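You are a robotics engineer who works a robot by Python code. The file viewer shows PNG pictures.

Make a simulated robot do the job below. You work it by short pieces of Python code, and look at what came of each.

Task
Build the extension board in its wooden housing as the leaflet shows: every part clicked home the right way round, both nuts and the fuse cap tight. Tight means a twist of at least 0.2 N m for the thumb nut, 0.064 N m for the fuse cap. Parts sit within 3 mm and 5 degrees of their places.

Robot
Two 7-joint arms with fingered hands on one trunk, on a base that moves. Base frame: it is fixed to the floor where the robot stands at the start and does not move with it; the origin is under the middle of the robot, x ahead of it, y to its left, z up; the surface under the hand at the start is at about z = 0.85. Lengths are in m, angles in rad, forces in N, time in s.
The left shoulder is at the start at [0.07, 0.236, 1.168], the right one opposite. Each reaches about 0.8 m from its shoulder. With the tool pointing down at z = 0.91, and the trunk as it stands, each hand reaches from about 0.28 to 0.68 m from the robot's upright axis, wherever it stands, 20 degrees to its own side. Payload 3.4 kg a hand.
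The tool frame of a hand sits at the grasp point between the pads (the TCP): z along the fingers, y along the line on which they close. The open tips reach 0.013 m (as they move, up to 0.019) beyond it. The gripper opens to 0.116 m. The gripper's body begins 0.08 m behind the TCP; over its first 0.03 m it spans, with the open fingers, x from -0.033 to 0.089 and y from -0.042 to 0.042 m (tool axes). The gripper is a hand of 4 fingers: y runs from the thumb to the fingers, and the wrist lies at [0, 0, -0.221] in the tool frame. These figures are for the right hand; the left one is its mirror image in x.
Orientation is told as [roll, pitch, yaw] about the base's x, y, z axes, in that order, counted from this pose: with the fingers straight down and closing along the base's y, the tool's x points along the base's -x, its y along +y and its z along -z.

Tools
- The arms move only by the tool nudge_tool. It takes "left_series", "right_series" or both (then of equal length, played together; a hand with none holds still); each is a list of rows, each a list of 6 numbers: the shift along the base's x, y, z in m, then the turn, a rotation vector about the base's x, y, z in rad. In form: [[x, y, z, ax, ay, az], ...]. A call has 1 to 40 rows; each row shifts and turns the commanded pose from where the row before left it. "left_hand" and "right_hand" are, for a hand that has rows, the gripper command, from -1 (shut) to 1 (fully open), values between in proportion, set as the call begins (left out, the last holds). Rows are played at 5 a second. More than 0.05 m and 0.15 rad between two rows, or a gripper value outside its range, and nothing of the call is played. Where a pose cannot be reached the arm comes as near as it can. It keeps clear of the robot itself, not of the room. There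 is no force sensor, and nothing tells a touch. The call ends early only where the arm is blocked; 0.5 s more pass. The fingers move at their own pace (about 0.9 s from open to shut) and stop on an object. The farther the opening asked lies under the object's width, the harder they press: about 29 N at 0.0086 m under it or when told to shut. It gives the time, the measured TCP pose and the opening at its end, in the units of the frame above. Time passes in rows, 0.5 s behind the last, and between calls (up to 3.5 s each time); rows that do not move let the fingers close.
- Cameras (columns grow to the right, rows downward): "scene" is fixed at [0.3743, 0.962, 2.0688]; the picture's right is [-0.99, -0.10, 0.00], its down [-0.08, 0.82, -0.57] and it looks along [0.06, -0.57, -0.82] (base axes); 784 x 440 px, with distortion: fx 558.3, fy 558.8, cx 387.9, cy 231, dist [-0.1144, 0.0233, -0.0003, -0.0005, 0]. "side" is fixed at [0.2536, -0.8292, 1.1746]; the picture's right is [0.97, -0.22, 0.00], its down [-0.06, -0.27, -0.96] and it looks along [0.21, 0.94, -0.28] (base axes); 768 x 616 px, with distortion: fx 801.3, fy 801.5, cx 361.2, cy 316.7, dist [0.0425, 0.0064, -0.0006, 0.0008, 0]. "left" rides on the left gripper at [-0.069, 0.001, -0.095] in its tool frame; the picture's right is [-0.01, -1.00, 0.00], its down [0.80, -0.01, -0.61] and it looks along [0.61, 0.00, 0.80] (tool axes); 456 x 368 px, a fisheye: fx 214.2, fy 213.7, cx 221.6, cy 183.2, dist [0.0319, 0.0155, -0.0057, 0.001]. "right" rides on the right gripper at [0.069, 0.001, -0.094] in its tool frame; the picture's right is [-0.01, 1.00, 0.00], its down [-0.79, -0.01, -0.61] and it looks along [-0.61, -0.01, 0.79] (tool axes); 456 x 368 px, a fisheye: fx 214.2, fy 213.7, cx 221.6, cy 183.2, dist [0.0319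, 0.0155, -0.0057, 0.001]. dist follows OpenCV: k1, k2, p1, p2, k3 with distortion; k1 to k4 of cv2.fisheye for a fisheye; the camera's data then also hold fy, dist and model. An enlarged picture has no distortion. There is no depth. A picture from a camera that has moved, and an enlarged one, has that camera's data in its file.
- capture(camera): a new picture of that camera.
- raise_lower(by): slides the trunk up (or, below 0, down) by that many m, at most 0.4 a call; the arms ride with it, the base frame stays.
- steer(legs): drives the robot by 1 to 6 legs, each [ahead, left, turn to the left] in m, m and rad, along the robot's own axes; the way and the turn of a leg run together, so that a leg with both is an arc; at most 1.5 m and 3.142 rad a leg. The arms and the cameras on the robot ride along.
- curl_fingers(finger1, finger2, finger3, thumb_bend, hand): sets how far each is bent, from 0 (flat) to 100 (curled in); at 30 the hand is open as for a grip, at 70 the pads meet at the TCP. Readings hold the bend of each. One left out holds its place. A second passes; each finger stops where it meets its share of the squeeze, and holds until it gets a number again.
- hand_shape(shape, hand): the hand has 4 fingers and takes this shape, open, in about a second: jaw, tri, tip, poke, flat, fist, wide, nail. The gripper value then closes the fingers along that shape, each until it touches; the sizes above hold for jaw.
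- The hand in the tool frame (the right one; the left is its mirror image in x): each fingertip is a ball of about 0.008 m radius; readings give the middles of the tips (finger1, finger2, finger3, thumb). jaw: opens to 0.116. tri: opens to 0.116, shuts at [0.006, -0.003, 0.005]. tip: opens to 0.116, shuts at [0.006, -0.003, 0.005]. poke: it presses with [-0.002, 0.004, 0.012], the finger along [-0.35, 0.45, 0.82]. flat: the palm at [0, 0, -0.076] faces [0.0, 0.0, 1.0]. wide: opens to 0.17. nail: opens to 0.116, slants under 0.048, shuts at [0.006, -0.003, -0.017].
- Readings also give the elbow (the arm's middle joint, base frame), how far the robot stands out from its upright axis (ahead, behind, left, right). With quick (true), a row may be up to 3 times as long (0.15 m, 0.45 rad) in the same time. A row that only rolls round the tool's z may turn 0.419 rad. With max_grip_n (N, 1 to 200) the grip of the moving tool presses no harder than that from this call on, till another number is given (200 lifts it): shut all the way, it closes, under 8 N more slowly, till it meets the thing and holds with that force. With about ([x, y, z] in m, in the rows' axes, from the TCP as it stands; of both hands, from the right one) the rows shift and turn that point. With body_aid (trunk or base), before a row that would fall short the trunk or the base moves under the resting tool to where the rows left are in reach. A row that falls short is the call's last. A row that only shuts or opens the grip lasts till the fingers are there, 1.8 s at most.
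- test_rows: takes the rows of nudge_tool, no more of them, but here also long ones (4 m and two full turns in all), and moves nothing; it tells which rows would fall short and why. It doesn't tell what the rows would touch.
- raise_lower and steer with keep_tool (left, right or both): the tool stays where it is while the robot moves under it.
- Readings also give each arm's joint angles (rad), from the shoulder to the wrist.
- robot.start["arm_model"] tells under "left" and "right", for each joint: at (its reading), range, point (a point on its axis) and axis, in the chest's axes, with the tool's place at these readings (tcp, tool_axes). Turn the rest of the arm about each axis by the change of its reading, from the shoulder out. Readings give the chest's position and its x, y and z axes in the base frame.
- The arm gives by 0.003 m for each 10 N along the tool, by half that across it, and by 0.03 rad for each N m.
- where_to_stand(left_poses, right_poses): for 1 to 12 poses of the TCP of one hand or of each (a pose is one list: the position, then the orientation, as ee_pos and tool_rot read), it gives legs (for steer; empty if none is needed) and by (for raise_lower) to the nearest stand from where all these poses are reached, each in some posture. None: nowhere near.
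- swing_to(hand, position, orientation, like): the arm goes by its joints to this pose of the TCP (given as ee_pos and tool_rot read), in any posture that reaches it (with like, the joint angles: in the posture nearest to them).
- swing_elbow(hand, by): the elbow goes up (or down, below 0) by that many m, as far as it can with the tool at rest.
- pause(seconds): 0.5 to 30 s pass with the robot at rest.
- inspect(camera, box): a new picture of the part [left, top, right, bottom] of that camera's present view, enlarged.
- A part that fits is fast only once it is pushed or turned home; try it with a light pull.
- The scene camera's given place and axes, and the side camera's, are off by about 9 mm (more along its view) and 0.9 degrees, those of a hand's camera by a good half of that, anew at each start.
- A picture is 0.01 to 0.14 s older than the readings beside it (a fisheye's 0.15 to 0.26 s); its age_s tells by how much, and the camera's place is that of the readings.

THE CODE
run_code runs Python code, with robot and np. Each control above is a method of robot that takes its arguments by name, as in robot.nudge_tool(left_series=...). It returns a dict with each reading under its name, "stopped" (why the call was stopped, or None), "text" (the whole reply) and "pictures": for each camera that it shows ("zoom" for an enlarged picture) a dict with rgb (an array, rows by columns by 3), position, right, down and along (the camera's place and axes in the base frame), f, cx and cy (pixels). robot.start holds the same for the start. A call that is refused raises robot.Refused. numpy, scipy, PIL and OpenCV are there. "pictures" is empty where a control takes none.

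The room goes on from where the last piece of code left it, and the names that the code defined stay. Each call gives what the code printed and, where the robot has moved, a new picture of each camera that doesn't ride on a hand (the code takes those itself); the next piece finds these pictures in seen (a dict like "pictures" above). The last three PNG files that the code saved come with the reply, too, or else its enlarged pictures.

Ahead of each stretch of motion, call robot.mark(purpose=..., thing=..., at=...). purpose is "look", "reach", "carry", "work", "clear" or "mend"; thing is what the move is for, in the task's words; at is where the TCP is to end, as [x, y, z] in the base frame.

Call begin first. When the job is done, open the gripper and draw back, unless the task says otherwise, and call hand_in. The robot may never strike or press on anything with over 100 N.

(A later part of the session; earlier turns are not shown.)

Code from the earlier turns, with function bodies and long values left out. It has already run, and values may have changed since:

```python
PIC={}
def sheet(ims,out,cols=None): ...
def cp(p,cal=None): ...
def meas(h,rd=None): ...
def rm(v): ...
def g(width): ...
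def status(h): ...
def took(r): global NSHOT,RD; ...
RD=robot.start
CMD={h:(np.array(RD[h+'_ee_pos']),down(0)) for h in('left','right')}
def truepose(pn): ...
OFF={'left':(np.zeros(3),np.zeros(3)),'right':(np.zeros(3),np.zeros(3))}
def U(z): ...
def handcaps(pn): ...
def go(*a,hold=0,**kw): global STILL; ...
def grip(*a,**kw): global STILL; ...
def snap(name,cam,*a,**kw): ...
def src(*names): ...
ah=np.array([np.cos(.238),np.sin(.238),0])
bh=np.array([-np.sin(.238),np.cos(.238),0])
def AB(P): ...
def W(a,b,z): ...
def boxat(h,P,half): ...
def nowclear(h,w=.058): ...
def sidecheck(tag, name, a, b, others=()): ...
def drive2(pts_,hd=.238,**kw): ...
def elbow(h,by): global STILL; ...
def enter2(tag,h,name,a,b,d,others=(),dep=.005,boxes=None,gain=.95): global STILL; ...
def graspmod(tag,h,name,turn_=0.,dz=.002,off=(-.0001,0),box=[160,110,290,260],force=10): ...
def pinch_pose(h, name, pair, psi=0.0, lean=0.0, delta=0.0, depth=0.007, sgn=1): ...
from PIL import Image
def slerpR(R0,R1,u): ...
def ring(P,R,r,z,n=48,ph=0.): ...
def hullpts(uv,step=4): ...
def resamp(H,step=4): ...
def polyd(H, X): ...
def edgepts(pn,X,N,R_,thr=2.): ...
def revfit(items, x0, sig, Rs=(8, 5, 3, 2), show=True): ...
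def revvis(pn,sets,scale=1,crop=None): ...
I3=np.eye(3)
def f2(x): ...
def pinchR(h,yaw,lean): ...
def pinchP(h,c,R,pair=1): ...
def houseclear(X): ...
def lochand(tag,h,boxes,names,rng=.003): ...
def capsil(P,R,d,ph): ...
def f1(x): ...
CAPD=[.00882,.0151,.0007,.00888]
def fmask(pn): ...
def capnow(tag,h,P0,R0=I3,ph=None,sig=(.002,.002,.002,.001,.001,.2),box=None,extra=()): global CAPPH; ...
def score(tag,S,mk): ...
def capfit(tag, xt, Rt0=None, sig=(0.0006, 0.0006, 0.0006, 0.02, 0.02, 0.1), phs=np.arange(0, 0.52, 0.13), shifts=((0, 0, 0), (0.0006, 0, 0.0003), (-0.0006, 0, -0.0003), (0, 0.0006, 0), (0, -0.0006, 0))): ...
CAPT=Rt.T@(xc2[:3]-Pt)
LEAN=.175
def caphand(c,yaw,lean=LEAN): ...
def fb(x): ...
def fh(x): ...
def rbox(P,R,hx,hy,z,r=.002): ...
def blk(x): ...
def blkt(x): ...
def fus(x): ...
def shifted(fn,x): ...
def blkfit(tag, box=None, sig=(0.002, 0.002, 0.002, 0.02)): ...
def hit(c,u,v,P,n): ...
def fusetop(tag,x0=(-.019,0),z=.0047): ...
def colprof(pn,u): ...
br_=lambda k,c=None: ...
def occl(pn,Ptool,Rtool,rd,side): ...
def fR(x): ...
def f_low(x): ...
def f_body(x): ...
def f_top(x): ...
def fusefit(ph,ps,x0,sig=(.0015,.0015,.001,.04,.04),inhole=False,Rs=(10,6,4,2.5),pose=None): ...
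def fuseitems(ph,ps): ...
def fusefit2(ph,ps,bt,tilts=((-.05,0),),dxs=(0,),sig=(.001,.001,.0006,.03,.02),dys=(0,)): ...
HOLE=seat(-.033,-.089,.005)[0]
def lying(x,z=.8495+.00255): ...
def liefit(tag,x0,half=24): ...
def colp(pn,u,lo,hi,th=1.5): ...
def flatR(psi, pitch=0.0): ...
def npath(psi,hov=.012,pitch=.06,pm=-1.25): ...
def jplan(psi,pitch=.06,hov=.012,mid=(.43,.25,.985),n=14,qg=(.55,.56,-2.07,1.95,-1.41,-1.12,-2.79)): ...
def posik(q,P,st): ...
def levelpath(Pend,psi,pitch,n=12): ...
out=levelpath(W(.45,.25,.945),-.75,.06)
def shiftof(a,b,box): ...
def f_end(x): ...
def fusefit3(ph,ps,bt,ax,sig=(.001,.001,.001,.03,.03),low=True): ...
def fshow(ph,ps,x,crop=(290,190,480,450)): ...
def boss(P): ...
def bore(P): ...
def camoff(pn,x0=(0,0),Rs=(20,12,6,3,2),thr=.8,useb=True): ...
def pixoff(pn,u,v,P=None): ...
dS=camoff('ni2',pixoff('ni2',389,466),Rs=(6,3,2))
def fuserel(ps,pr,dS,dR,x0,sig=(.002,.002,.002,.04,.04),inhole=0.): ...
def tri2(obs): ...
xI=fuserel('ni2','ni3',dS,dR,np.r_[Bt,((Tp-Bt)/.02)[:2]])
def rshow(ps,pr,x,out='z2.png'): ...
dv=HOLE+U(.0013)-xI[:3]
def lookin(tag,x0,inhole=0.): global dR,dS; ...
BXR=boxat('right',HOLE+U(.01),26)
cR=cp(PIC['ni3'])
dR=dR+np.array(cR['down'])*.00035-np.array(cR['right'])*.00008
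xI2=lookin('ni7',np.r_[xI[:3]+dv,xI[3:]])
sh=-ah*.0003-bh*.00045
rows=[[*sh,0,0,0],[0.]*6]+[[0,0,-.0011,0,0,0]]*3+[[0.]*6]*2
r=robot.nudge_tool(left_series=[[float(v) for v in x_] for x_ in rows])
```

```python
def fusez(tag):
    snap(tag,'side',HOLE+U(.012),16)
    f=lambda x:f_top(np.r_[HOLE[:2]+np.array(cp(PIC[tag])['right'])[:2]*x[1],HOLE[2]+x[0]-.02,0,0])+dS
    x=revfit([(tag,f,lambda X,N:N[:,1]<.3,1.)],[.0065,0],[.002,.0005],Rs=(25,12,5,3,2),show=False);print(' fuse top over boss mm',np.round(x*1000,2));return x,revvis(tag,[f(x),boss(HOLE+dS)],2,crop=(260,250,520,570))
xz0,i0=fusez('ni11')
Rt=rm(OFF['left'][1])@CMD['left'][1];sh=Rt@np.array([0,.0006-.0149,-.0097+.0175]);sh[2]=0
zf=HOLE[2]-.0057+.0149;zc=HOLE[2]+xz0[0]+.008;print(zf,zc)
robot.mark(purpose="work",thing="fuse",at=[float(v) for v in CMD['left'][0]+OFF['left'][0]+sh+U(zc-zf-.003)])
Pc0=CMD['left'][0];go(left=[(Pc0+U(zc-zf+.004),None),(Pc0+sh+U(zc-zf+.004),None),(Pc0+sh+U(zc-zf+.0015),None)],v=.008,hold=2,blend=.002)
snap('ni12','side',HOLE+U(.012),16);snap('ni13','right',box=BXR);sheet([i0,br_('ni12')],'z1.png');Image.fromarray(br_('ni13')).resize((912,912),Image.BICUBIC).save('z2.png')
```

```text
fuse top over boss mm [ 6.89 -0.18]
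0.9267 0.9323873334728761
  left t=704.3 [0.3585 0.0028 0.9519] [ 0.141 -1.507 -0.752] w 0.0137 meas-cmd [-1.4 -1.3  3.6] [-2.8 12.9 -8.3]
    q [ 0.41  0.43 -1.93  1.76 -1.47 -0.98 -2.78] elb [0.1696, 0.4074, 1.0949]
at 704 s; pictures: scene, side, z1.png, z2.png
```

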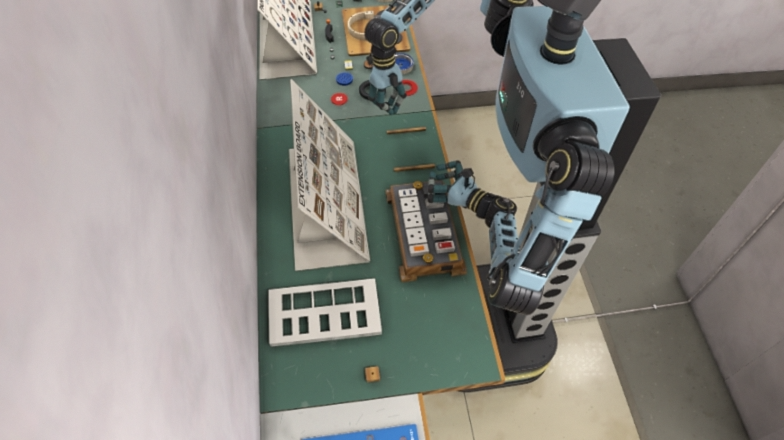

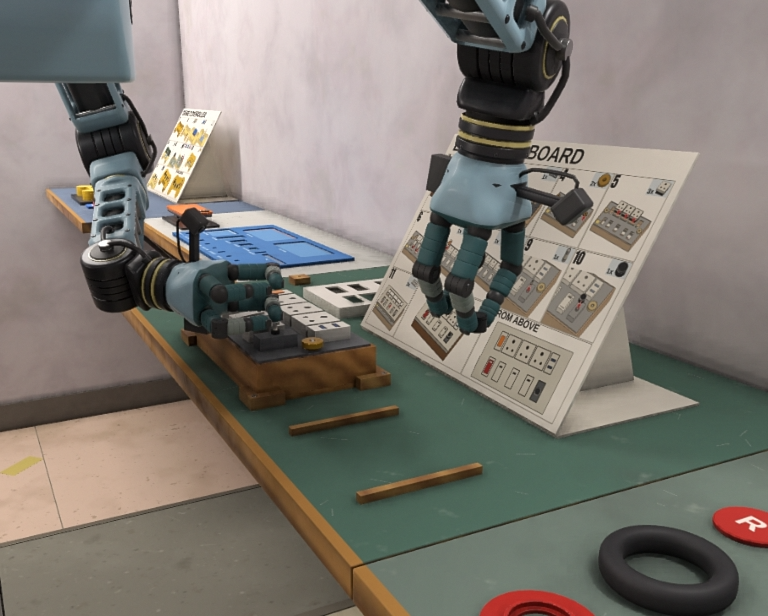

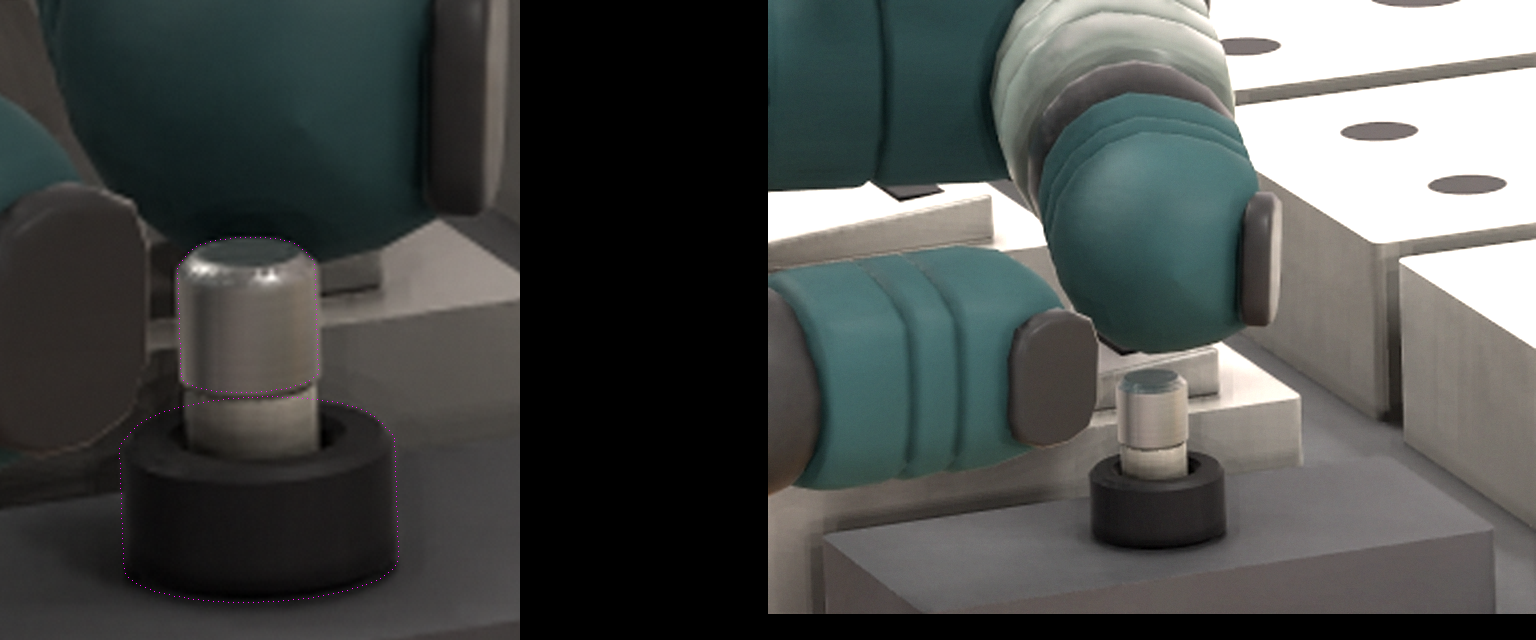

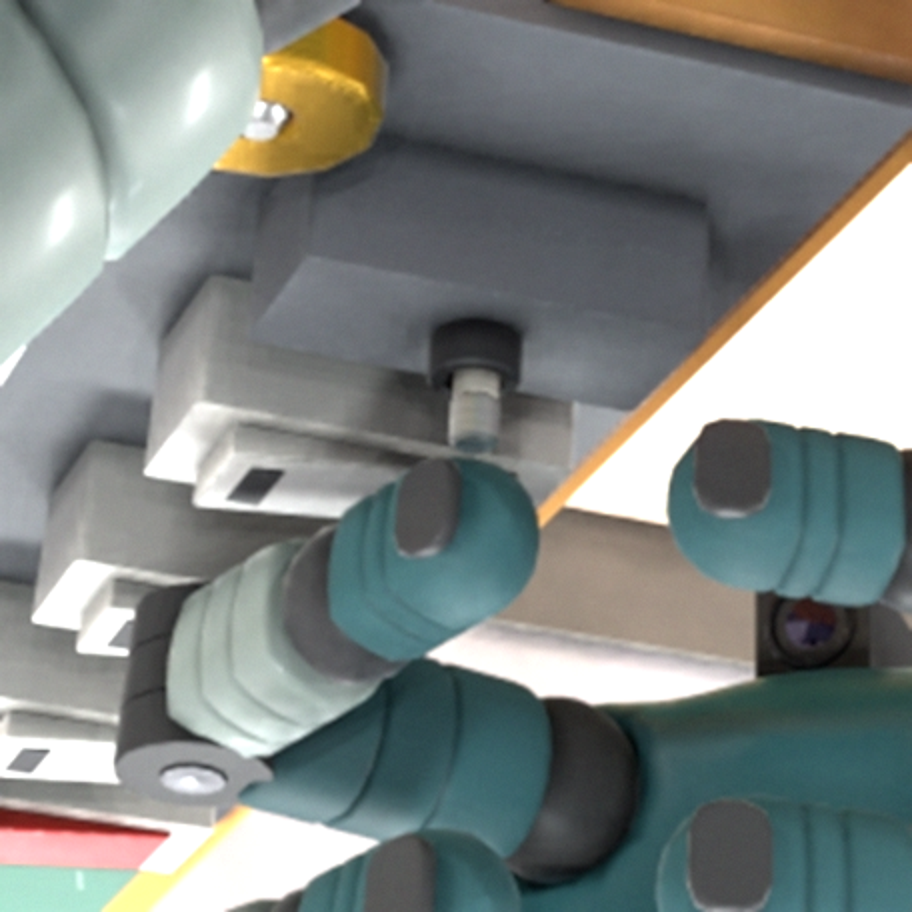

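```python
m0=meas('left')[0][2]-CMD['left'][0][2]
go(left=[(CMD['left'][0]-U(.0075),None)],v=.002,hold=2);print('give mm',(meas('left')[0][2]-CMD['left'][0][2]-m0)*1000,RD['left_fingertips'])
snap('ni14','side',HOLE+U(.012),16)
robot.mark(purpose="clear",thing="fuse",at=[float(v) for v in W(.42,.20,.99)])
go(left=[(CMD['left'][0]+U(.03),None)],v=.012,hold=1)
xz1,i1=fusez('ni15');sheet([br_('ni14'),i1],'z1.png')
```

```text
left t=706.2 [0.3589 0.0032 0.9481] [ 0.206 -1.502 -0.818] w 0.0137 meas-cmd [-1.  -0.9  7.3] [ 3.8 13.4 -9.4]
    q [ 0.41  0.43 -1.93  1.74 -1.48 -0.98 -2.77] elb [0.1693, 0.4049, 1.0902]
give mm 3.7000000000000366 [[-0.0187, 0.0151, -0.0165], [0.0193, 0.0149, -0.0182], [0.0185, -0.0149, -0.0171], [-0.0191, -0.0152, -0.017]]
  left t=707.7 [0.3587 0.0036 0.9739] [ 0.143 -1.504 -0.756] w 0.0137 meas-cmd [-1.2 -0.5  3.1] [ -0.6  15.  -10.3]
    q [ 0.42  0.47 -1.91  1.86 -1.43 -0.96 -2.86] elb [0.1697, 0.4169, 1.0974]
 fuse top over boss mm [ 6.86 -0.03]
at 708 s; pictures: scene, side, z1.png
```

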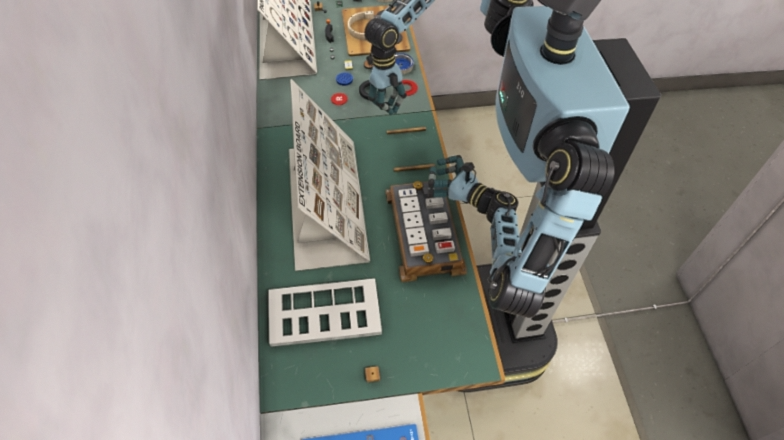

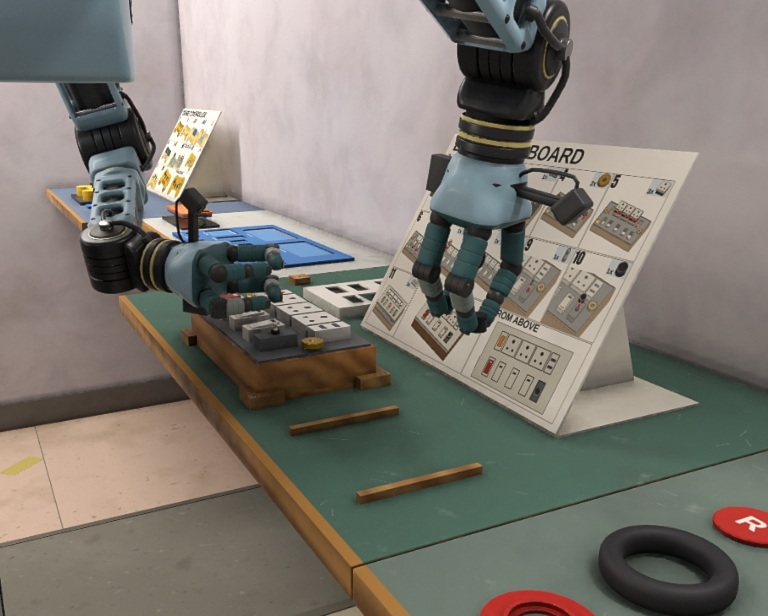

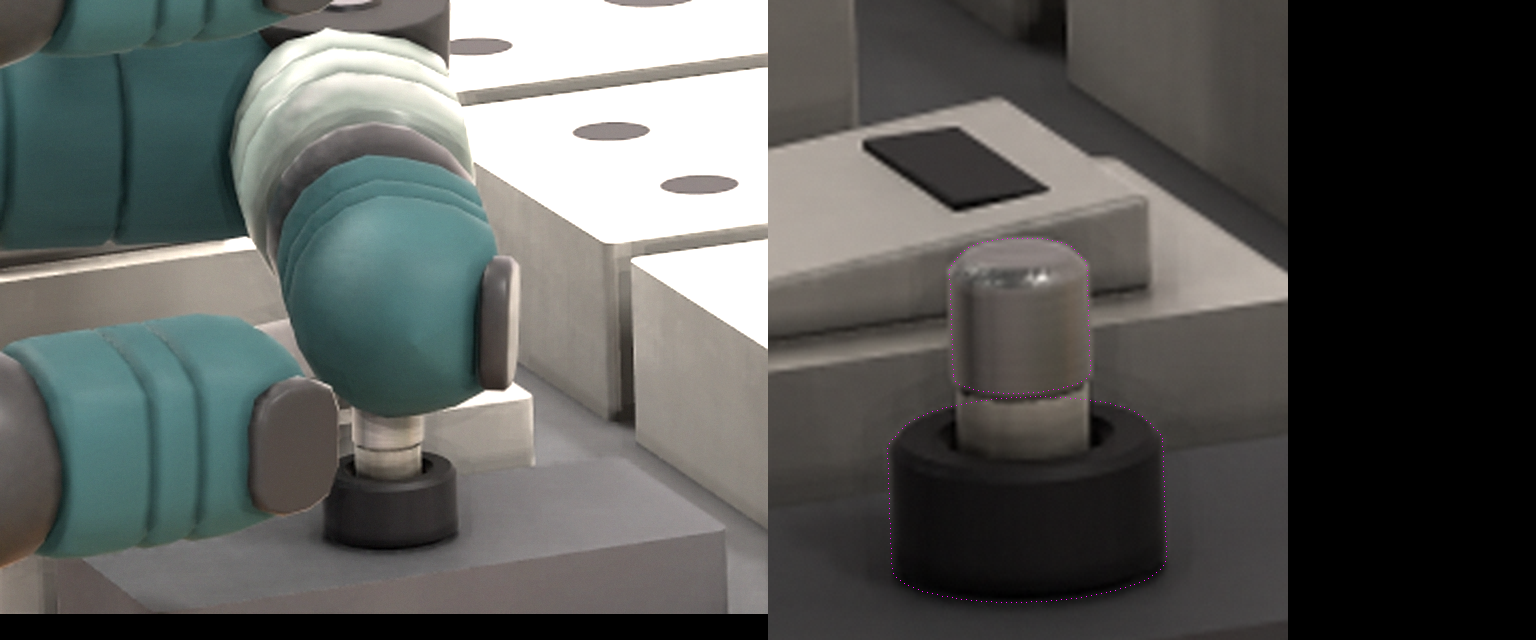

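```python
for k,p in PIC.items():
    rd=p.get('rd')
    if rd and 95<rd.get('time',0)<140 and (rd.get('right_shape')=='wide' or rd.get('right_width',0)>.05 or rd.get('left_shape')=='wide'): print(k,p['cam'],rd['time'],rd['right_shape'],rd['right_width'],rd['right_ee_pos'],rd['right_tool_rot'],rd['right_fingertips'])
```

```text
.4183, -0.1293, 1.0025] [-0.004, -0.003, 1.815] [[0.0193, 0.0071, 0.0036], [-0.0191, 0.0036, 0.0031], [-0.0191, -0.0069, 0.003], [0.0184, -0.0031, 0.0028]]
l31 left 106.5 wide 0.0 [0.4183, -0.1293, 1.0025] [-0.004, -0.003, 1.815] [[0.0193, 0.0071, 0.0036], [-0.0191, 0.0036, 0.0031], [-0.0191, -0.0069, 0.003], [0.0184, -0.0031, 0.0028]]
d31 side 106.5 wide 0.0 [0.4183, -0.1293, 1.0025] [-0.004, -0.003, 1.815] [[0.0193, 0.0071, 0.0036], [-0.0191, 0.0036, 0.0031], [-0.0191, -0.0069, 0.003], [0.0184, -0.0031, 0.0028]]
l31a left 106.5 wide 0.0 [0.4183, -0.1293, 1.0025] [-0.004, -0.003, 1.815] [[0.0193, 0.0071, 0.0036], [-0.0191, 0.0036, 0.0031], [-0.0191, -0.0069, 0.003], [0.0184, -0.0031, 0.0028]]
l31b left 106.5 wide 0.0 [0.4183, -0.1293, 1.0025] [-0.004, -0.003, 1.815] [[0.0193, 0.0071, 0.0036], [-0.0191, 0.0036, 0.0031], [-0.0191, -0.0069, 0.003], [0.0184, -0.0031, 0.0028]]
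l31c left 106.5 wide 0.0 [0.4183, -0.1293, 1.0025] [-0.004, -0.003, 1.815] [[0.0193, 0.0071, 0.0036], [-0.0191, 0.0036, 0.0031], [-0.0191, -0.0069, 0.003], [0.0184, -0.0031, 0.0028]]
l31d left 106.5 wide 0.0 [0.4183, -0.1293, 1.0025] [-0.004, -0.003, 1.815] [[0.0193, 0.0071, 0.0036], [-0.0191, 0.0036, 0.0031], [-0.0191, -0.0069, 0.003], [0.0184, -0.0031, 0.0028]]
l31n left 106.5 wide 0.0 [0.4183, -0.1293, 1.0025] [-0.004, -0.003, 1.815] [[0.0193, 0.0071, 0.0036], [-0.0191, 0.0036, 0.0031], [-0.0191, -0.0069, 0.003], [0.0184, -0.0031, 0.0028]]
l31m left 106.5 wide 0.0 [0.4183, -0.1293, 1.0025] [-0.004, -0.003, 1.815] [[0.0193, 0.0071, 0.0036], [-0.0191, 0.0036, 0.0031], [-0.0191, -0.0069, 0.003], [0.0184, -0.0031, 0.0028]]
l32a left 108.2 wide 0.0 [0.4183, -0.1294, 1.0025] [-0.004, -0.003, 1.815] [[0.0193, 0.0071, 0.0036], [-0.0191, 0.0036, 0.0031], [-0.0191, -0.0069, 0.003], [0.0184, -0.0031, 0.0028]]
l32b left 108.2 wide 0.0 [0.4183, -0.1294, 1.0025] [-0.004, -0.003, 1.815] [[0.0193, 0.0071, 0.0036], [-0.0191, 0.0036, 0.0031], [-0.0191, -0.0069, 0.003], [0.0184, -0.0031, 0.0028]]
l32c left 108.2 wide 0.0 [0.4183, -0.1294, 1.0025] [-0.004, -0.003, 1.815] [[0.0193, 0.0071, 0.0036], [-0.0191, 0.0036, 0.0031], [-0.0191, -0.0069, 0.003], [0.0184, -0.0031, 0.0028]]
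l32d left 108.2 wide 0.0 [0.4183, -0.1294, 1.0025] [-0.004, -0.003, 1.815] [[0.0193, 0.0071, 0.0036], [-0.0191, 0.0036, 0.0031], [-0.0191, -0.0069, 0.003], [0.0184, -0.0031, 0.0028]]
l32n left 108.2 wide 0.0 [0.4183, -0.1294, 1.0025] [-0.004, -0.003, 1.815] [[0.0193, 0.0071, 0.0036], [-0.0191, 0.0036, 0.0031], [-0.0191, -0.0069, 0.003], [0.0184, -0.0031, 0.0028]]
d32 side 108.2 wide 0.0 [0.4183, -0.1294, 1.0025] [-0.004, -0.003, 1.815] [[0.0193, 0.0071, 0.0036], [-0.0191, 0.0036, 0.0031], [-0.0191, -0.0069, 0.003], [0.0184, -0.0031, 0.0028]]
l33n left 111.6 wide 0.0 [0.4183, -0.1293, 1.0025] [-0.004, -0.003, 1.815] [[0.0193, 0.0071, 0.0036], [-0.0191, 0.0036, 0.0031], [-0.0191, -0.0069, 0.003], [0.0184, -0.0031, 0.0028]]
d33 side 111.6 wide 0.0 [0.4183, -0.1293, 1.0025] [-0.004, -0.003, 1.815] [[0.0193, 0.0071, 0.0036], [-0.0191, 0.0036, 0.0031], [-0.0191, -0.0069, 0.003], [0.0184, -0.0031, 0.0028]]
l34 left 115.4 wide 0.0 [0.4192, -0.129, 1.0021] [-0.004, -0.003, 1.815] [[0.0193, 0.0071, 0.0036], [-0.0191, 0.0036, 0.0031], [-0.0191, -0.0069, 0.003], [0.0184, -0.0031, 0.0028]]
d34 side 115.4 wide 0.0 [0.4192, -0.129, 1.0021] [-0.004, -0.003, 1.815] [[0.0193, 0.0071, 0.0036], [-0.0191, 0.0036, 0.0031], [-0.0191, -0.0069, 0.003], [0.0184, -0.0031, 0.0028]]
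l34a left 115.4 wide 0.0 [0.4192, -0.129, 1.0021] [-0.004, -0.003, 1.815] [[0.0193, 0.0071, 0.0036], [-0.0191, 0.0036, 0.0031], [-0.0191, -0.0069, 0.003], [0.0184, -0.0031, 0.0028]]
l34b left 115.4 wide 0.0 [0.4192, -0.129, 1.0021] [-0.004, -0.003, 1.815] [[0.0193, 0.0071, 0.0036], [-0.0191, 0.0036, 0.0031], [-0.0191, -0.0069, 0.003], [0.0184, -0.0031, 0.0028]]
l34c left 115.4 wide 0.0 [0.4192, -0.129, 1.0021] [-0.004, -0.003, 1.815] [[0.0193, 0.0071, 0.0036], [-0.0191, 0.0036, 0.0031], [-0.0191, -0.0069, 0.003], [0.0184, -0.0031, 0.0028]]
l34n left 115.4 wide 0.0 [0.4192, -0.129, 1.0021] [-0.004, -0.003, 1.815] [[0.0193, 0.0071, 0.0036], [-0.0191, 0.0036, 0.0031], [-0.0191, -0.0069, 0.003], [0.0184, -0.0031, 0.0028]]
l35a left 117.2 wide 0.0 [0.4192, -0.129, 1.0021] [-0.004, -0.003, 1.815] [[0.0193, 0.0071, 0.0036], [-0.0191, 0.0036, 0.0031], [-0.0191, -0.0069, 0.003], [0.0184, -0.0031, 0.0028]]
l35b left 117.2 wide 0.0 [0.4192, -0.129, 1.0021] [-0.004, -0.003, 1.815] [[0.0193, 0.0071, 0.0036], [-0.0191, 0.0036, 0.0031], [-0.0191, -0.0069, 0.003], [0.0184, -0.0031, 0.0028]]
l35c left 117.2 wide 0.0 [0.4192, -0.129, 1.0021] [-0.004, -0.003, 1.815] [[0.0193, 0.0071, 0.0036], [-0.0191, 0.0036, 0.0031], [-0.0191, -0.0069, 0.003], [0.0184, -0.0031, 0.0028]]
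l35n left 117.2 wide 0.0 [0.4192, -0.129, 1.0021] [-0.004, -0.003, 1.815] [[0.0193, 0.0071, 0.0036], [-0.0191, 0.0036, 0.0031], [-0.0191, -0.0069, 0.003], [0.0184, -0.0031, 0.0028]]
d35 side 117.2 wide 0.0 [0.4192, -0.129, 1.0021] [-0.004, -0.003, 1.815] [[0.0193, 0.0071, 0.0036], [-0.0191, 0.0036, 0.0031], [-0.0191, -0.0069, 0.003], [0.0184, -0.0031, 0.0028]]
l36a left 118.7 wide 0.0 [0.4191, -0.1294, 1.002] [-0.004, -0.005, 1.815] [[0.0193, 0.0071, 0.0036], [-0.0191, 0.0036, 0.0031], [-0.0191, -0.0069, 0.003], [0.0184, -0.0031, 0.0028]]
l36b left 118.7 wide 0.0 [0.4191, -0.1294, 1.002] [-0.004, -0.005, 1.815] [[0.0193, 0.0071, 0.0036], [-0.0191, 0.0036, 0.0031], [-0.0191, -0.0069, 0.003], [0.0184, -0.0031, 0.0028]]
l36c left 118.7 wide 0.0 [0.4191, -0.1294, 1.002] [-0.004, -0.005, 1.815] [[0.0193, 0.0071, 0.0036], [-0.0191, 0.0036, 0.0031], [-0.0191, -0.0069, 0.003], [0.0184, -0.0031, 0.0028]]
l36n left 118.7 wide 0.0 [0.4191, -0.1294, 1.002] [-0.004, -0.005, 1.815] [[0.0193, 0.0071, 0.0036], [-0.0191, 0.0036, 0.0031], [-0.0191, -0.0069, 0.003], [0.0184, -0.0031, 0.0028]]
l36d side 118.7 wide 0.0 [0.4191, -0.1294, 1.002] [-0.004, -0.005, 1.815] [[0.0193, 0.0071, 0.0036], [-0.0191, 0.0036, 0.0031], [-0.0191, -0.0069, 0.003], [0.0184, -0.0031, 0.0028]]
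l37a left 121.9 wide 0.0 [0.4193, -0.1289, 1.0021] [-0.004, -0.003, 1.815] [[0.0193, 0.0071, 0.0036], [-0.0191, 0.0036, 0.0031], [-0.0191, -0.0069, 0.003], [0.0184, -0.0031, 0.0028]]
l37b left 121.9 wide 0.0 [0.4193, -0.1289, 1.0021] [-0.004, -0.003, 1.815] [[0.0193, 0.0071, 0.0036], [-0.0191, 0.0036, 0.0031], [-0.0191, -0.0069, 0.003], [0.0184, -0.0031, 0.0028]]
l37c left 121.9 wide 0.0 [0.4193, -0.1289, 1.0021] [-0.004, -0.003, 1.815] [[0.0193, 0.0071, 0.0036], [-0.0191, 0.0036, 0.0031], [-0.0191, -0.0069, 0.003], [0.0184, -0.0031, 0.0028]]
l37n left 121.9 wide 0.0 [0.4193, -0.1289, 1.0021] [-0.004, -0.003, 1.815] [[0.0193, 0.0071, 0.0036], [-0.0191, 0.0036, 0.0031], [-0.0191, -0.0069, 0.003], [0.0184, -0.0031, 0.0028]]
l37d side 121.9 wide 0.0 [0.4193, -0.1289, 1.0021] [-0.004, -0.003, 1.815] [[0.0193, 0.0071, 0.0036], [-0.0191, 0.0036, 0.0031], [-0.0191, -0.0069, 0.003], [0.0184, -0.0031, 0.0028]]
l38a left 128.2 wide 0.0 [0.4191, -0.1308, 1.0019] [-0.004, -0.005, 1.815] [[0.0193, 0.0071, 0.0036], [-0.0191, 0.0036, 0.0031], [-0.0191, -0.0069, 0.003], [0.0184, -0.0031, 0.0028]]
l38b left 128.2 wide 0.0 [0.4191, -0.1308, 1.0019] [-0.004, -0.005, 1.815] [[0.0193, 0.0071, 0.0036], [-0.0191, 0.0036, 0.0031], [-0.0191, -0.0069, 0.003], [0.0184, -0.0031, 0.0028]]
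l38c left 128.2 wide 0.0 [0.4191, -0.1308, 1.0019] [-0.004, -0.005, 1.815] [[0.0193, 0.0071, 0.0036], [-0.0191, 0.0036, 0.0031], [-0.0191, -0.0069, 0.003], [0.0184, -0.0031, 0.0028]]
l38d side 128.2 wide 0.0 [0.4191, -0.1308, 1.0019] [-0.004, -0.005, 1.815] [[0.0193, 0.0071, 0.0036], [-0.0191, 0.0036, 0.0031], [-0.0191, -0.0069, 0.003], [0.0184, -0.0031, 0.0028]]
l38n left 128.2 wide 0.0 [0.4191, -0.1308, 1.0019] [-0.004, -0.005, 1.815] [[0.0193, 0.0071, 0.0036], [-0.0191, 0.0036, 0.0031], [-0.0191, -0.0069, 0.003], [0.0184, -0.0031, 0.0028]]
a1 left 133.5 wide 0.0 [0.4206, -0.1292, 1.0022] [-0.004, -0.003, 1.815] [[0.0193, 0.0071, 0.0036], [-0.0191, 0.0036, 0.0031], [-0.0191, -0.0069, 0.003], [0.0184, -0.0031, 0.0028]]
at 708 s; pictures: none, as the robot has not moved
```

```python
last=None
for k,p in PIC.items():
    rd=p.get('rd')
    if rd and rd.get('time',0)<150 and (rd.get('right_width',0)>.02):
        if rd['time']!=last: print();print(rd['time'],rd['right_shape'],rd['right_width'],rd['right_ee_pos'],rd['right_tool_rot'],rd['right_fingertips'][0],rd['right_fingertips'][3],end=' : ');last=rd['time']
        print(k+'/'+p['cam'][:2],end=' ')
```

```text
4.4 jaw 0.1161 [0.4087, -0.1784, 1.0206] [-0.001, -0.002, 1.81] [0.0188, 0.0657, 0.0048] [0.0191, -0.0654, 0.0055] : l1/le r1/ri l1a/le l1b/le l1c/le l1d/le r1a/ri r1b/ri r1c/ri r1d/ri s1a/sc d1a/si 
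6.1 jaw 0.1161 [0.4088, -0.1785, 1.0206] [-0.001, -0.002, 1.81] [0.0188, 0.0657, 0.0048] [0.0191, -0.0654, 0.0055] : l2a/le l2b/le l2c/le l2d/le 
8.4 jaw 0.1161 [0.4088, -0.1784, 1.0206] [-0.001, -0.002, 1.81] [0.0188, 0.0657, 0.0048] [0.0191, -0.0654, 0.0055] : l3a/le l3b/le l3c/le l3d/le d3a/si 
9.9 jaw 0.1161 [0.4088, -0.1784, 1.0206] [-0.001, -0.002, 1.81] [0.0188, 0.0657, 0.0048] [0.0191, -0.0654, 0.0055] : l4a/le l4b/le d4a/si l4c/le l4d/le l4e/le 
12.8 jaw 0.1161 [0.4084, -0.1782, 1.0208] [-0.001, -0.004, 1.81] [0.0188, 0.0657, 0.0048] [0.0191, -0.0654, 0.0055] : l5a/le l5b/le l5c/le l5d/le l5e/le l5s/si 
13.1 jaw 0.1161 [0.4083, -0.1781, 1.0208] [-0.001, -0.004, 1.81] [0.0188, 0.0657, 0.0048] [0.0191, -0.0654, 0.0055] : l6a/le l6b/le l6c/le l6d/le l6e/le 
14.6 jaw 0.1161 [0.4084, -0.1783, 1.0211] [-0.001, -0.004, 1.81] [0.0188, 0.0657, 0.0048] [0.0191, -0.0654, 0.0055] : l7a/le l7b/le l7c/le l7d/le l7e/le 
15.6 jaw 0.1161 [0.4084, -0.1782, 1.0209] [-0.001, -0.004, 1.81] [0.0188, 0.0657, 0.0048] [0.0191, -0.0654, 0.0055] : l8a/le l8b/le l8c/le l8d/le l8e/le l8z/le 
16.4 jaw 0.1161 [0.4082, -0.1782, 1.0209] [-0.001, -0.004, 1.81] [0.0188, 0.0657, 0.0048] [0.0191, -0.0654, 0.0055] : l9a/le l9b/le l9c/le l9d/le l9e/le l9z/le l9s/si l9t/sc r9a/ri 
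18.4 jaw 0.1161 [0.4084, -0.1782, 1.0208] [-0.001, -0.004, 1.81] [0.0188, 0.0657, 0.0048] [0.0191, -0.0654, 0.0055] : l10a/le l10b/le l10c/le l10d/le l10e/le l10z/le l10s/si l10t/sc 
20.1 jaw 0.1161 [0.4085, -0.1781, 1.0208] [-0.001, -0.004, 1.81] [0.0188, 0.0657, 0.0048] [0.0191, -0.0654, 0.0055] : l11a/le l11b/le l11c/le l11d/le l11e/le l11z/le l11s/si l11t/sc 
22.6 jaw 0.1161 [0.4079, -0.1786, 1.0208] [-0.001, -0.004, 1.81] [0.0188, 0.0657, 0.0048] [0.0191, -0.0654, 0.0055] : l12a/le l12b/le l12c/le l12d/le l12e/le l12s/si l12t/sc 
24.3 jaw 0.1161 [0.4085, -0.1781, 1.0208] [-0.001, -0.004, 1.81] [0.0188, 0.0657, 0.0048] [0.0191, -0.0654, 0.0055] : l13a/le l13b/le l13c/le l13d/le l13s/si l13t/sc 
30.5 jaw 0.1161 [0.4071, -0.1789, 1.0914] [0.0, -0.001, 1.809] [0.0188, 0.0657, 0.0048] [0.0191, -0.0654, 0.0055] : l14a/le l14b/le l14c/le l14d/le 
32.0 jaw 0.1161 [0.4074, -0.179, 1.0913] [0.0, -0.001, 1.809] [0.0188, 0.0657, 0.0048] [0.0191, -0.0654, 0.0055] : l15a/le l15b/le l15c/le 
35.1 jaw 0.1161 [0.4075, -0.1789, 1.0913] [0.0, -0.001, 1.809] [0.0188, 0.0657, 0.0048] [0.0191, -0.0654, 0.0055] : l16a/le l16b/le l16c/le l16d/le l16s/si 
40.9 jaw 0.1161 [0.4076, -0.1801, 1.0911] [0.0, -0.002, 1.809] [0.0188, 0.0657, 0.0048] [0.0191, -0.0654, 0.0055] : l17a/le l17b/le l17c/le l17d/le l17e/le 
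42.1 jaw 0.1161 [0.4076, -0.1801, 1.0911] [0.0, -0.002, 1.809] [0.0188, 0.0657, 0.0048] [0.0191, -0.0654, 0.0055] : l18a/le l18b/le l18c/le l18d/le l18e/le l18z/le 
44.9 jaw 0.1161 [0.4076, -0.1801, 1.0911] [0.0, -0.002, 1.809] [0.0188, 0.0657, 0.0048] [0.0191, -0.0654, 0.0055] : l19a/le l19b/le l19c/le l19d/le l19e/le l19s/si l19t/sc 
47.5 jaw 0.1161 [0.4072, -0.1805, 1.0905] [0.0, -0.002, 1.809] [0.0188, 0.0657, 0.0048] [0.0191, -0.0654, 0.0055] : l20a/le l20b/le l20c/le l20d/le l20e/le l20s/si l20t/sc 
50.1 jaw 0.1161 [0.4075, -0.1803, 1.0897] [0.0, -0.002, 1.809] [0.0188, 0.0657, 0.0048] [0.0191, -0.0654, 0.0055] : l21a/le l21b/le l21c/le 
51.2 jaw 0.1161 [0.4075, -0.1803, 1.0897] [0.0, -0.002, 1.809] [0.0188, 0.0657, 0.0048] [0.0191, -0.0654, 0.0055] : l22a/le l22b/le l22c/le 
53.8 jaw 0.1161 [0.4075, -0.1802, 1.0897] [0.0, -0.002, 1.809] [0.0188, 0.0657, 0.0048] [0.0191, -0.0654, 0.0055] : l23a/le l23b/le l23c/le l23d/le l23s/si 
56.4 jaw 0.1161 [0.4076, -0.1803, 1.0894] [0.0, -0.002, 1.809] [0.0188, 0.0657, 0.0048] [0.0191, -0.0654, 0.0055] : l24a/le l24b/le l24c/le l24d/le l24e/le l25a/le l25b/le l25c/le l25d/le l25e/le 
57.8 jaw 0.1161 [0.4076, -0.1802, 1.0894] [0.0, -0.002, 1.809] [0.0188, 0.0657, 0.0048] [0.0191, -0.0654, 0.0055] : l26a/le l26b/le l26c/le l26d/le l26e/le 
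61.3 jaw 0.1161 [0.4075, -0.1801, 1.0894] [0.0, -0.002, 1.809] [0.0188, 0.0657, 0.0048] [0.0191, -0.0654, 0.0055] : l27a/le l27b/le l27c/le l27d/le l27e/le l27s/si l27t/sc l27z/le l27y/le r27/ri 
64.7 jaw 0.1161 [0.4073, -0.1803, 1.0894] [0.0, -0.002, 1.809] [0.0188, 0.0657, 0.0048] [0.0191, -0.0654, 0.0055] : l28a/le l28b/le l28c/le l28d/le l28e/le l28s/si 
67.6 jaw 0.1161 [0.4077, -0.1803, 1.0899] [0.0, -0.002, 1.809] [0.0188, 0.0657, 0.0048] [0.0191, -0.0654, 0.0055] : l29a/le l29b/le l29c/le l29d/le l29e/le l29s/si l29t/sc d29/si s29/sc dn2/si dst/si dfu/si scap/sc 
71.6 wide 0.153 [0.4078, -0.1744, 0.8975] [0.0, -0.001, 1.809] [0.0196, 0.0832, -0.0058] [0.0189, -0.0825, -0.0057] : r2a/ri r2b/ri r2c/ri r2d/ri r2e/ri dr2a/si dr2b/si 
73.4 wide 0.142 [0.4095, -0.1745, 0.859] [0.0, -0.002, 1.809] [0.0182, 0.0787, -0.003] [0.0187, -0.0802, -0.0042] : r3a/ri r3b/ri r3c/ri r3d/ri r3e/ri 
80.3 wide 0.0937 [0.4037, -0.1954, 0.8632] [0.002, 0.0, 1.816] [0.0182, 0.0556, 0.0045] [0.0188, -0.0547, 0.0056] : dr3a/si dr3b/si 
76.8 wide 0.036 [0.4094, -0.1751, 0.8794] [0.0, -0.001, 1.809] [0.0186, 0.0173, 0.0038] [0.0194, -0.0332, 0.0052] : r4/ri s5/sc d5/si d5b/si 
80.3 wide 0.0937 [0.4037, -0.1954, 0.8632] [0.002, 0.0, 1.816] [0.0182, 0.0556, 0.0045] [0.0188, -0.0547, 0.0056] : r5a/ri r5b/ri r5c/ri r5d/ri 
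83.3 wide 0.0733 [0.4033, -0.1957, 0.8706] [0.002, 0.0, 1.816] [0.0188, 0.0458, 0.0051] [0.0197, -0.045, 0.0037] : d6/si s6/sc r6a/ri r6b/ri r6c/ri r6d/ri 
86.9 wide 0.0733 [0.3415, 0.098, 0.9205] [0.004, -0.007, 1.813] [0.0188, 0.0458, 0.0051] [0.0197, -0.045, 0.0037] : d7/si s7/sc r7/ri f7d/si f7e/si f7s/sc 
88.2 wide 0.0733 [0.342, 0.0944, 0.9144] [-0.005, -0.015, 1.825] [0.0188, 0.0458, 0.0051] [0.0197, -0.045, 0.0037] : f8d/si f8e/si f8s/sc 
89.3 wide 0.0733 [0.3417, 0.0947, 0.9154] [0.004, -0.014, 1.815] [0.0188, 0.0458, 0.0051] [0.0197, -0.045, 0.0037] : f9d/si f9e/si f9s/sc 
91.0 wide 0.0733 [0.3407, 0.0969, 0.9091] [0.004, -0.014, 1.813] [0.0188, 0.0458, 0.0051] [0.0197, -0.045, 0.0037] : f10d/si f10e/si f10s/sc 
93.9 wide 0.0929 [0.3631, 0.1207, 0.9323] [-0.005, -0.002, 1.814] [0.0188, 0.0556, 0.0043] [0.0191, -0.0537, 0.004] : f11d/si f11e/si f11s/sc
at 708 s; pictures: none, as the robot has not moved
```

```python
import inspect as _i
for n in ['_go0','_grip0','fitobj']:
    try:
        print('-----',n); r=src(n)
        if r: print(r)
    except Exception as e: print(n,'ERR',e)
print({k:v for k,v in RD.items() if k not in('pictures','text')})
print(CMD,OFF)
from PIL import Image
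a=robot.capture(camera='scene')['pictures']['scene']['rgb'];b=robot.capture(camera='side')['pictures']['side']['rgb']
Image.fromarray(a).resize((1568,880),Image.LANCZOS).save('z1.png');Image.fromarray(b).save('z2.png')
print(len(out),[np.round(AB(o[0]),3) for o in out])
```

```text
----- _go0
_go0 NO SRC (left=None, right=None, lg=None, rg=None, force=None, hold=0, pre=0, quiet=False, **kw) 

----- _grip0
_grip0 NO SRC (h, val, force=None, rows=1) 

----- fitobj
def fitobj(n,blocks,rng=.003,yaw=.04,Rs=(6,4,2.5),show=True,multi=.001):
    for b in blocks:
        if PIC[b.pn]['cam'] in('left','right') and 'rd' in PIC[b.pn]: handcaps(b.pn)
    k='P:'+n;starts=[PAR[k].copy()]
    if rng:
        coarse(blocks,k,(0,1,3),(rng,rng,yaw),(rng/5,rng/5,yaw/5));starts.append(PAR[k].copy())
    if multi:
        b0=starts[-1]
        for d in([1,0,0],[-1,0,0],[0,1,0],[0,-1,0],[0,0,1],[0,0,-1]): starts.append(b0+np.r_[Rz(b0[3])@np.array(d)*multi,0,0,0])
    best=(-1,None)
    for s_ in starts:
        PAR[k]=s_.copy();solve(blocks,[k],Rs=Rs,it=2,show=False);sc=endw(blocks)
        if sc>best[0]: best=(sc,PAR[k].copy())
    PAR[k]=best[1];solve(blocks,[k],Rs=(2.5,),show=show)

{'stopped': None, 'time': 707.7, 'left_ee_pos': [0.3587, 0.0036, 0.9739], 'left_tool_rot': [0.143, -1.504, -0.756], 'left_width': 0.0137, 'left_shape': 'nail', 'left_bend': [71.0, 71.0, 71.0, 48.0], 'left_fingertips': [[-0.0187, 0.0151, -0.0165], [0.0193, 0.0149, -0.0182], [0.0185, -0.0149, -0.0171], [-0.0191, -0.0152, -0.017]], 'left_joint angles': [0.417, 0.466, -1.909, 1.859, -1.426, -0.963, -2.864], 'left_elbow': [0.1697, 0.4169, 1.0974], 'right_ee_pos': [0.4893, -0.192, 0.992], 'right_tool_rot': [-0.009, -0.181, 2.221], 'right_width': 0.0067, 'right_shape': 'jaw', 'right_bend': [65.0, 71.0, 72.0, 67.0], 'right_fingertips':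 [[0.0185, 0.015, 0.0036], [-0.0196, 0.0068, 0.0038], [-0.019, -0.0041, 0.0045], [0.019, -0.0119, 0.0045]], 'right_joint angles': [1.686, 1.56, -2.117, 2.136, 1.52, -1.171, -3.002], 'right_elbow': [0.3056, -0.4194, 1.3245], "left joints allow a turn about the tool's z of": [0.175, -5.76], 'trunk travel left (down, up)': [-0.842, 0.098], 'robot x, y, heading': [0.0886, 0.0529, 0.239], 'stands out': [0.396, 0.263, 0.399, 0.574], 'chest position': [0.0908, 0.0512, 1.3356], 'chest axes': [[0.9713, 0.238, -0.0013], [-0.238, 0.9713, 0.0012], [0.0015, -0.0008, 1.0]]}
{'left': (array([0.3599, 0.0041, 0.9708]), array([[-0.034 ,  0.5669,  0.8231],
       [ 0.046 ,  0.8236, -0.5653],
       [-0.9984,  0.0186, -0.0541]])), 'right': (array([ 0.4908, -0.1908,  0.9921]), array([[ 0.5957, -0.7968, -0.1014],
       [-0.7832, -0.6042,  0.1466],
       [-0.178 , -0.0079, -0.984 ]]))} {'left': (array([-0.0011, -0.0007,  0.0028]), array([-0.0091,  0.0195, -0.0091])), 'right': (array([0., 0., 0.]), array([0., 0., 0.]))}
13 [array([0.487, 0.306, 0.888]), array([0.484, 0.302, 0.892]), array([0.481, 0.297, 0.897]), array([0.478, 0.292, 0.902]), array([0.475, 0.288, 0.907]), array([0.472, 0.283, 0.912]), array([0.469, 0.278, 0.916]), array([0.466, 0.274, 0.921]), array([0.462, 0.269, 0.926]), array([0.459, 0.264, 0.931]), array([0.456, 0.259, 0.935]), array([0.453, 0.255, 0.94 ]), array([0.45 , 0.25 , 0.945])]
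at 708 s; pictures: z1.png, z2.png
```

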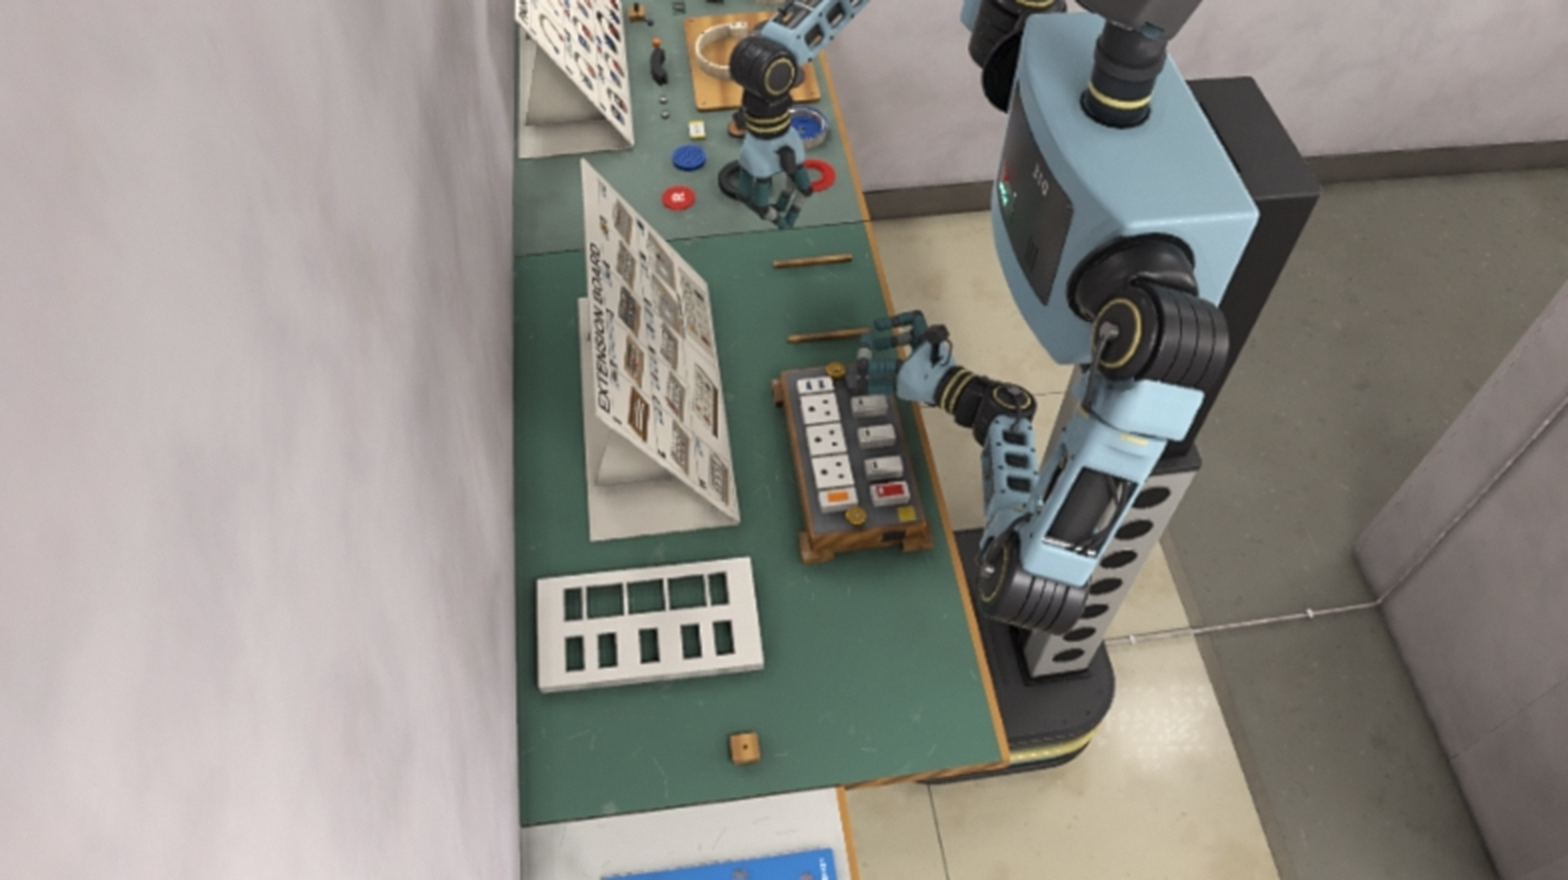

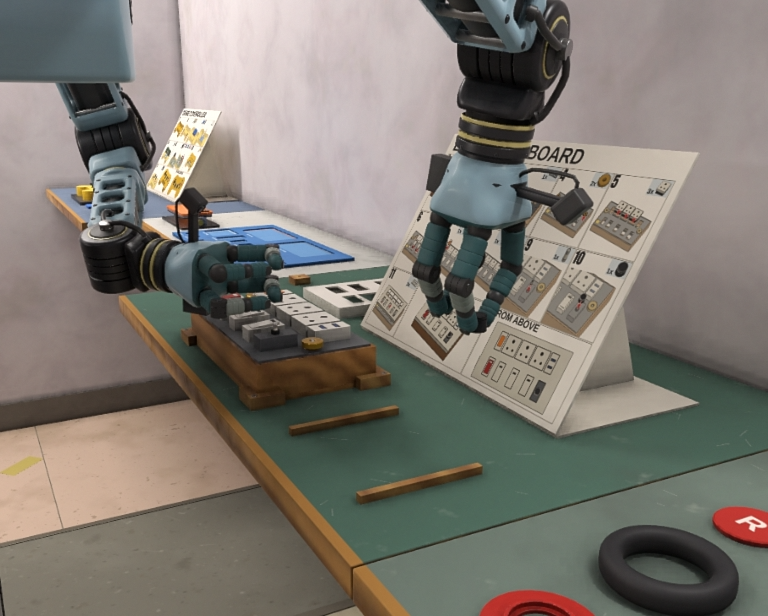

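```python
snap('c20','right',box=[185,110,265,190]);handcaps('c20')
x,im=capfit('c20',CAPT,Rt0=truepose('c20')[1].T@I3 if False else None)
im0=Image.fromarray(PIC['c20']['rgb']) if 'rgb' in PIC['c20'] else None
r=robot.inspect(camera='side',box=[480,230,660,430]);a=r['pictures']['zoom']['rgb']
Image.fromarray(a).save('z2.png')
sheet([im],'z1.png')
b=robot.capture(camera='right')['pictures']['right']['rgb'];Image.fromarray(b).resize((912,736),Image.LANCZOS).save('z3.png')
print(CAPT,CAPD,LEAN,HOLE,AB(HOLE))
```

```text
cap top in tool [16.44  2.48 -0.49] axis [-48. -11.] phase deg 15.9 score 0.90 base [ 0.4963 -0.2067  0.9884]
[0.0168 0.0026 0.0005] [0.00882, 0.0151, 0.0007, 0.00888] 0.175 [0.3509 0.0266 0.9175] [ 0.3473 -0.0568  0.9175]
at 708 s; pictures: z2.png, z1.png, z3.png
```

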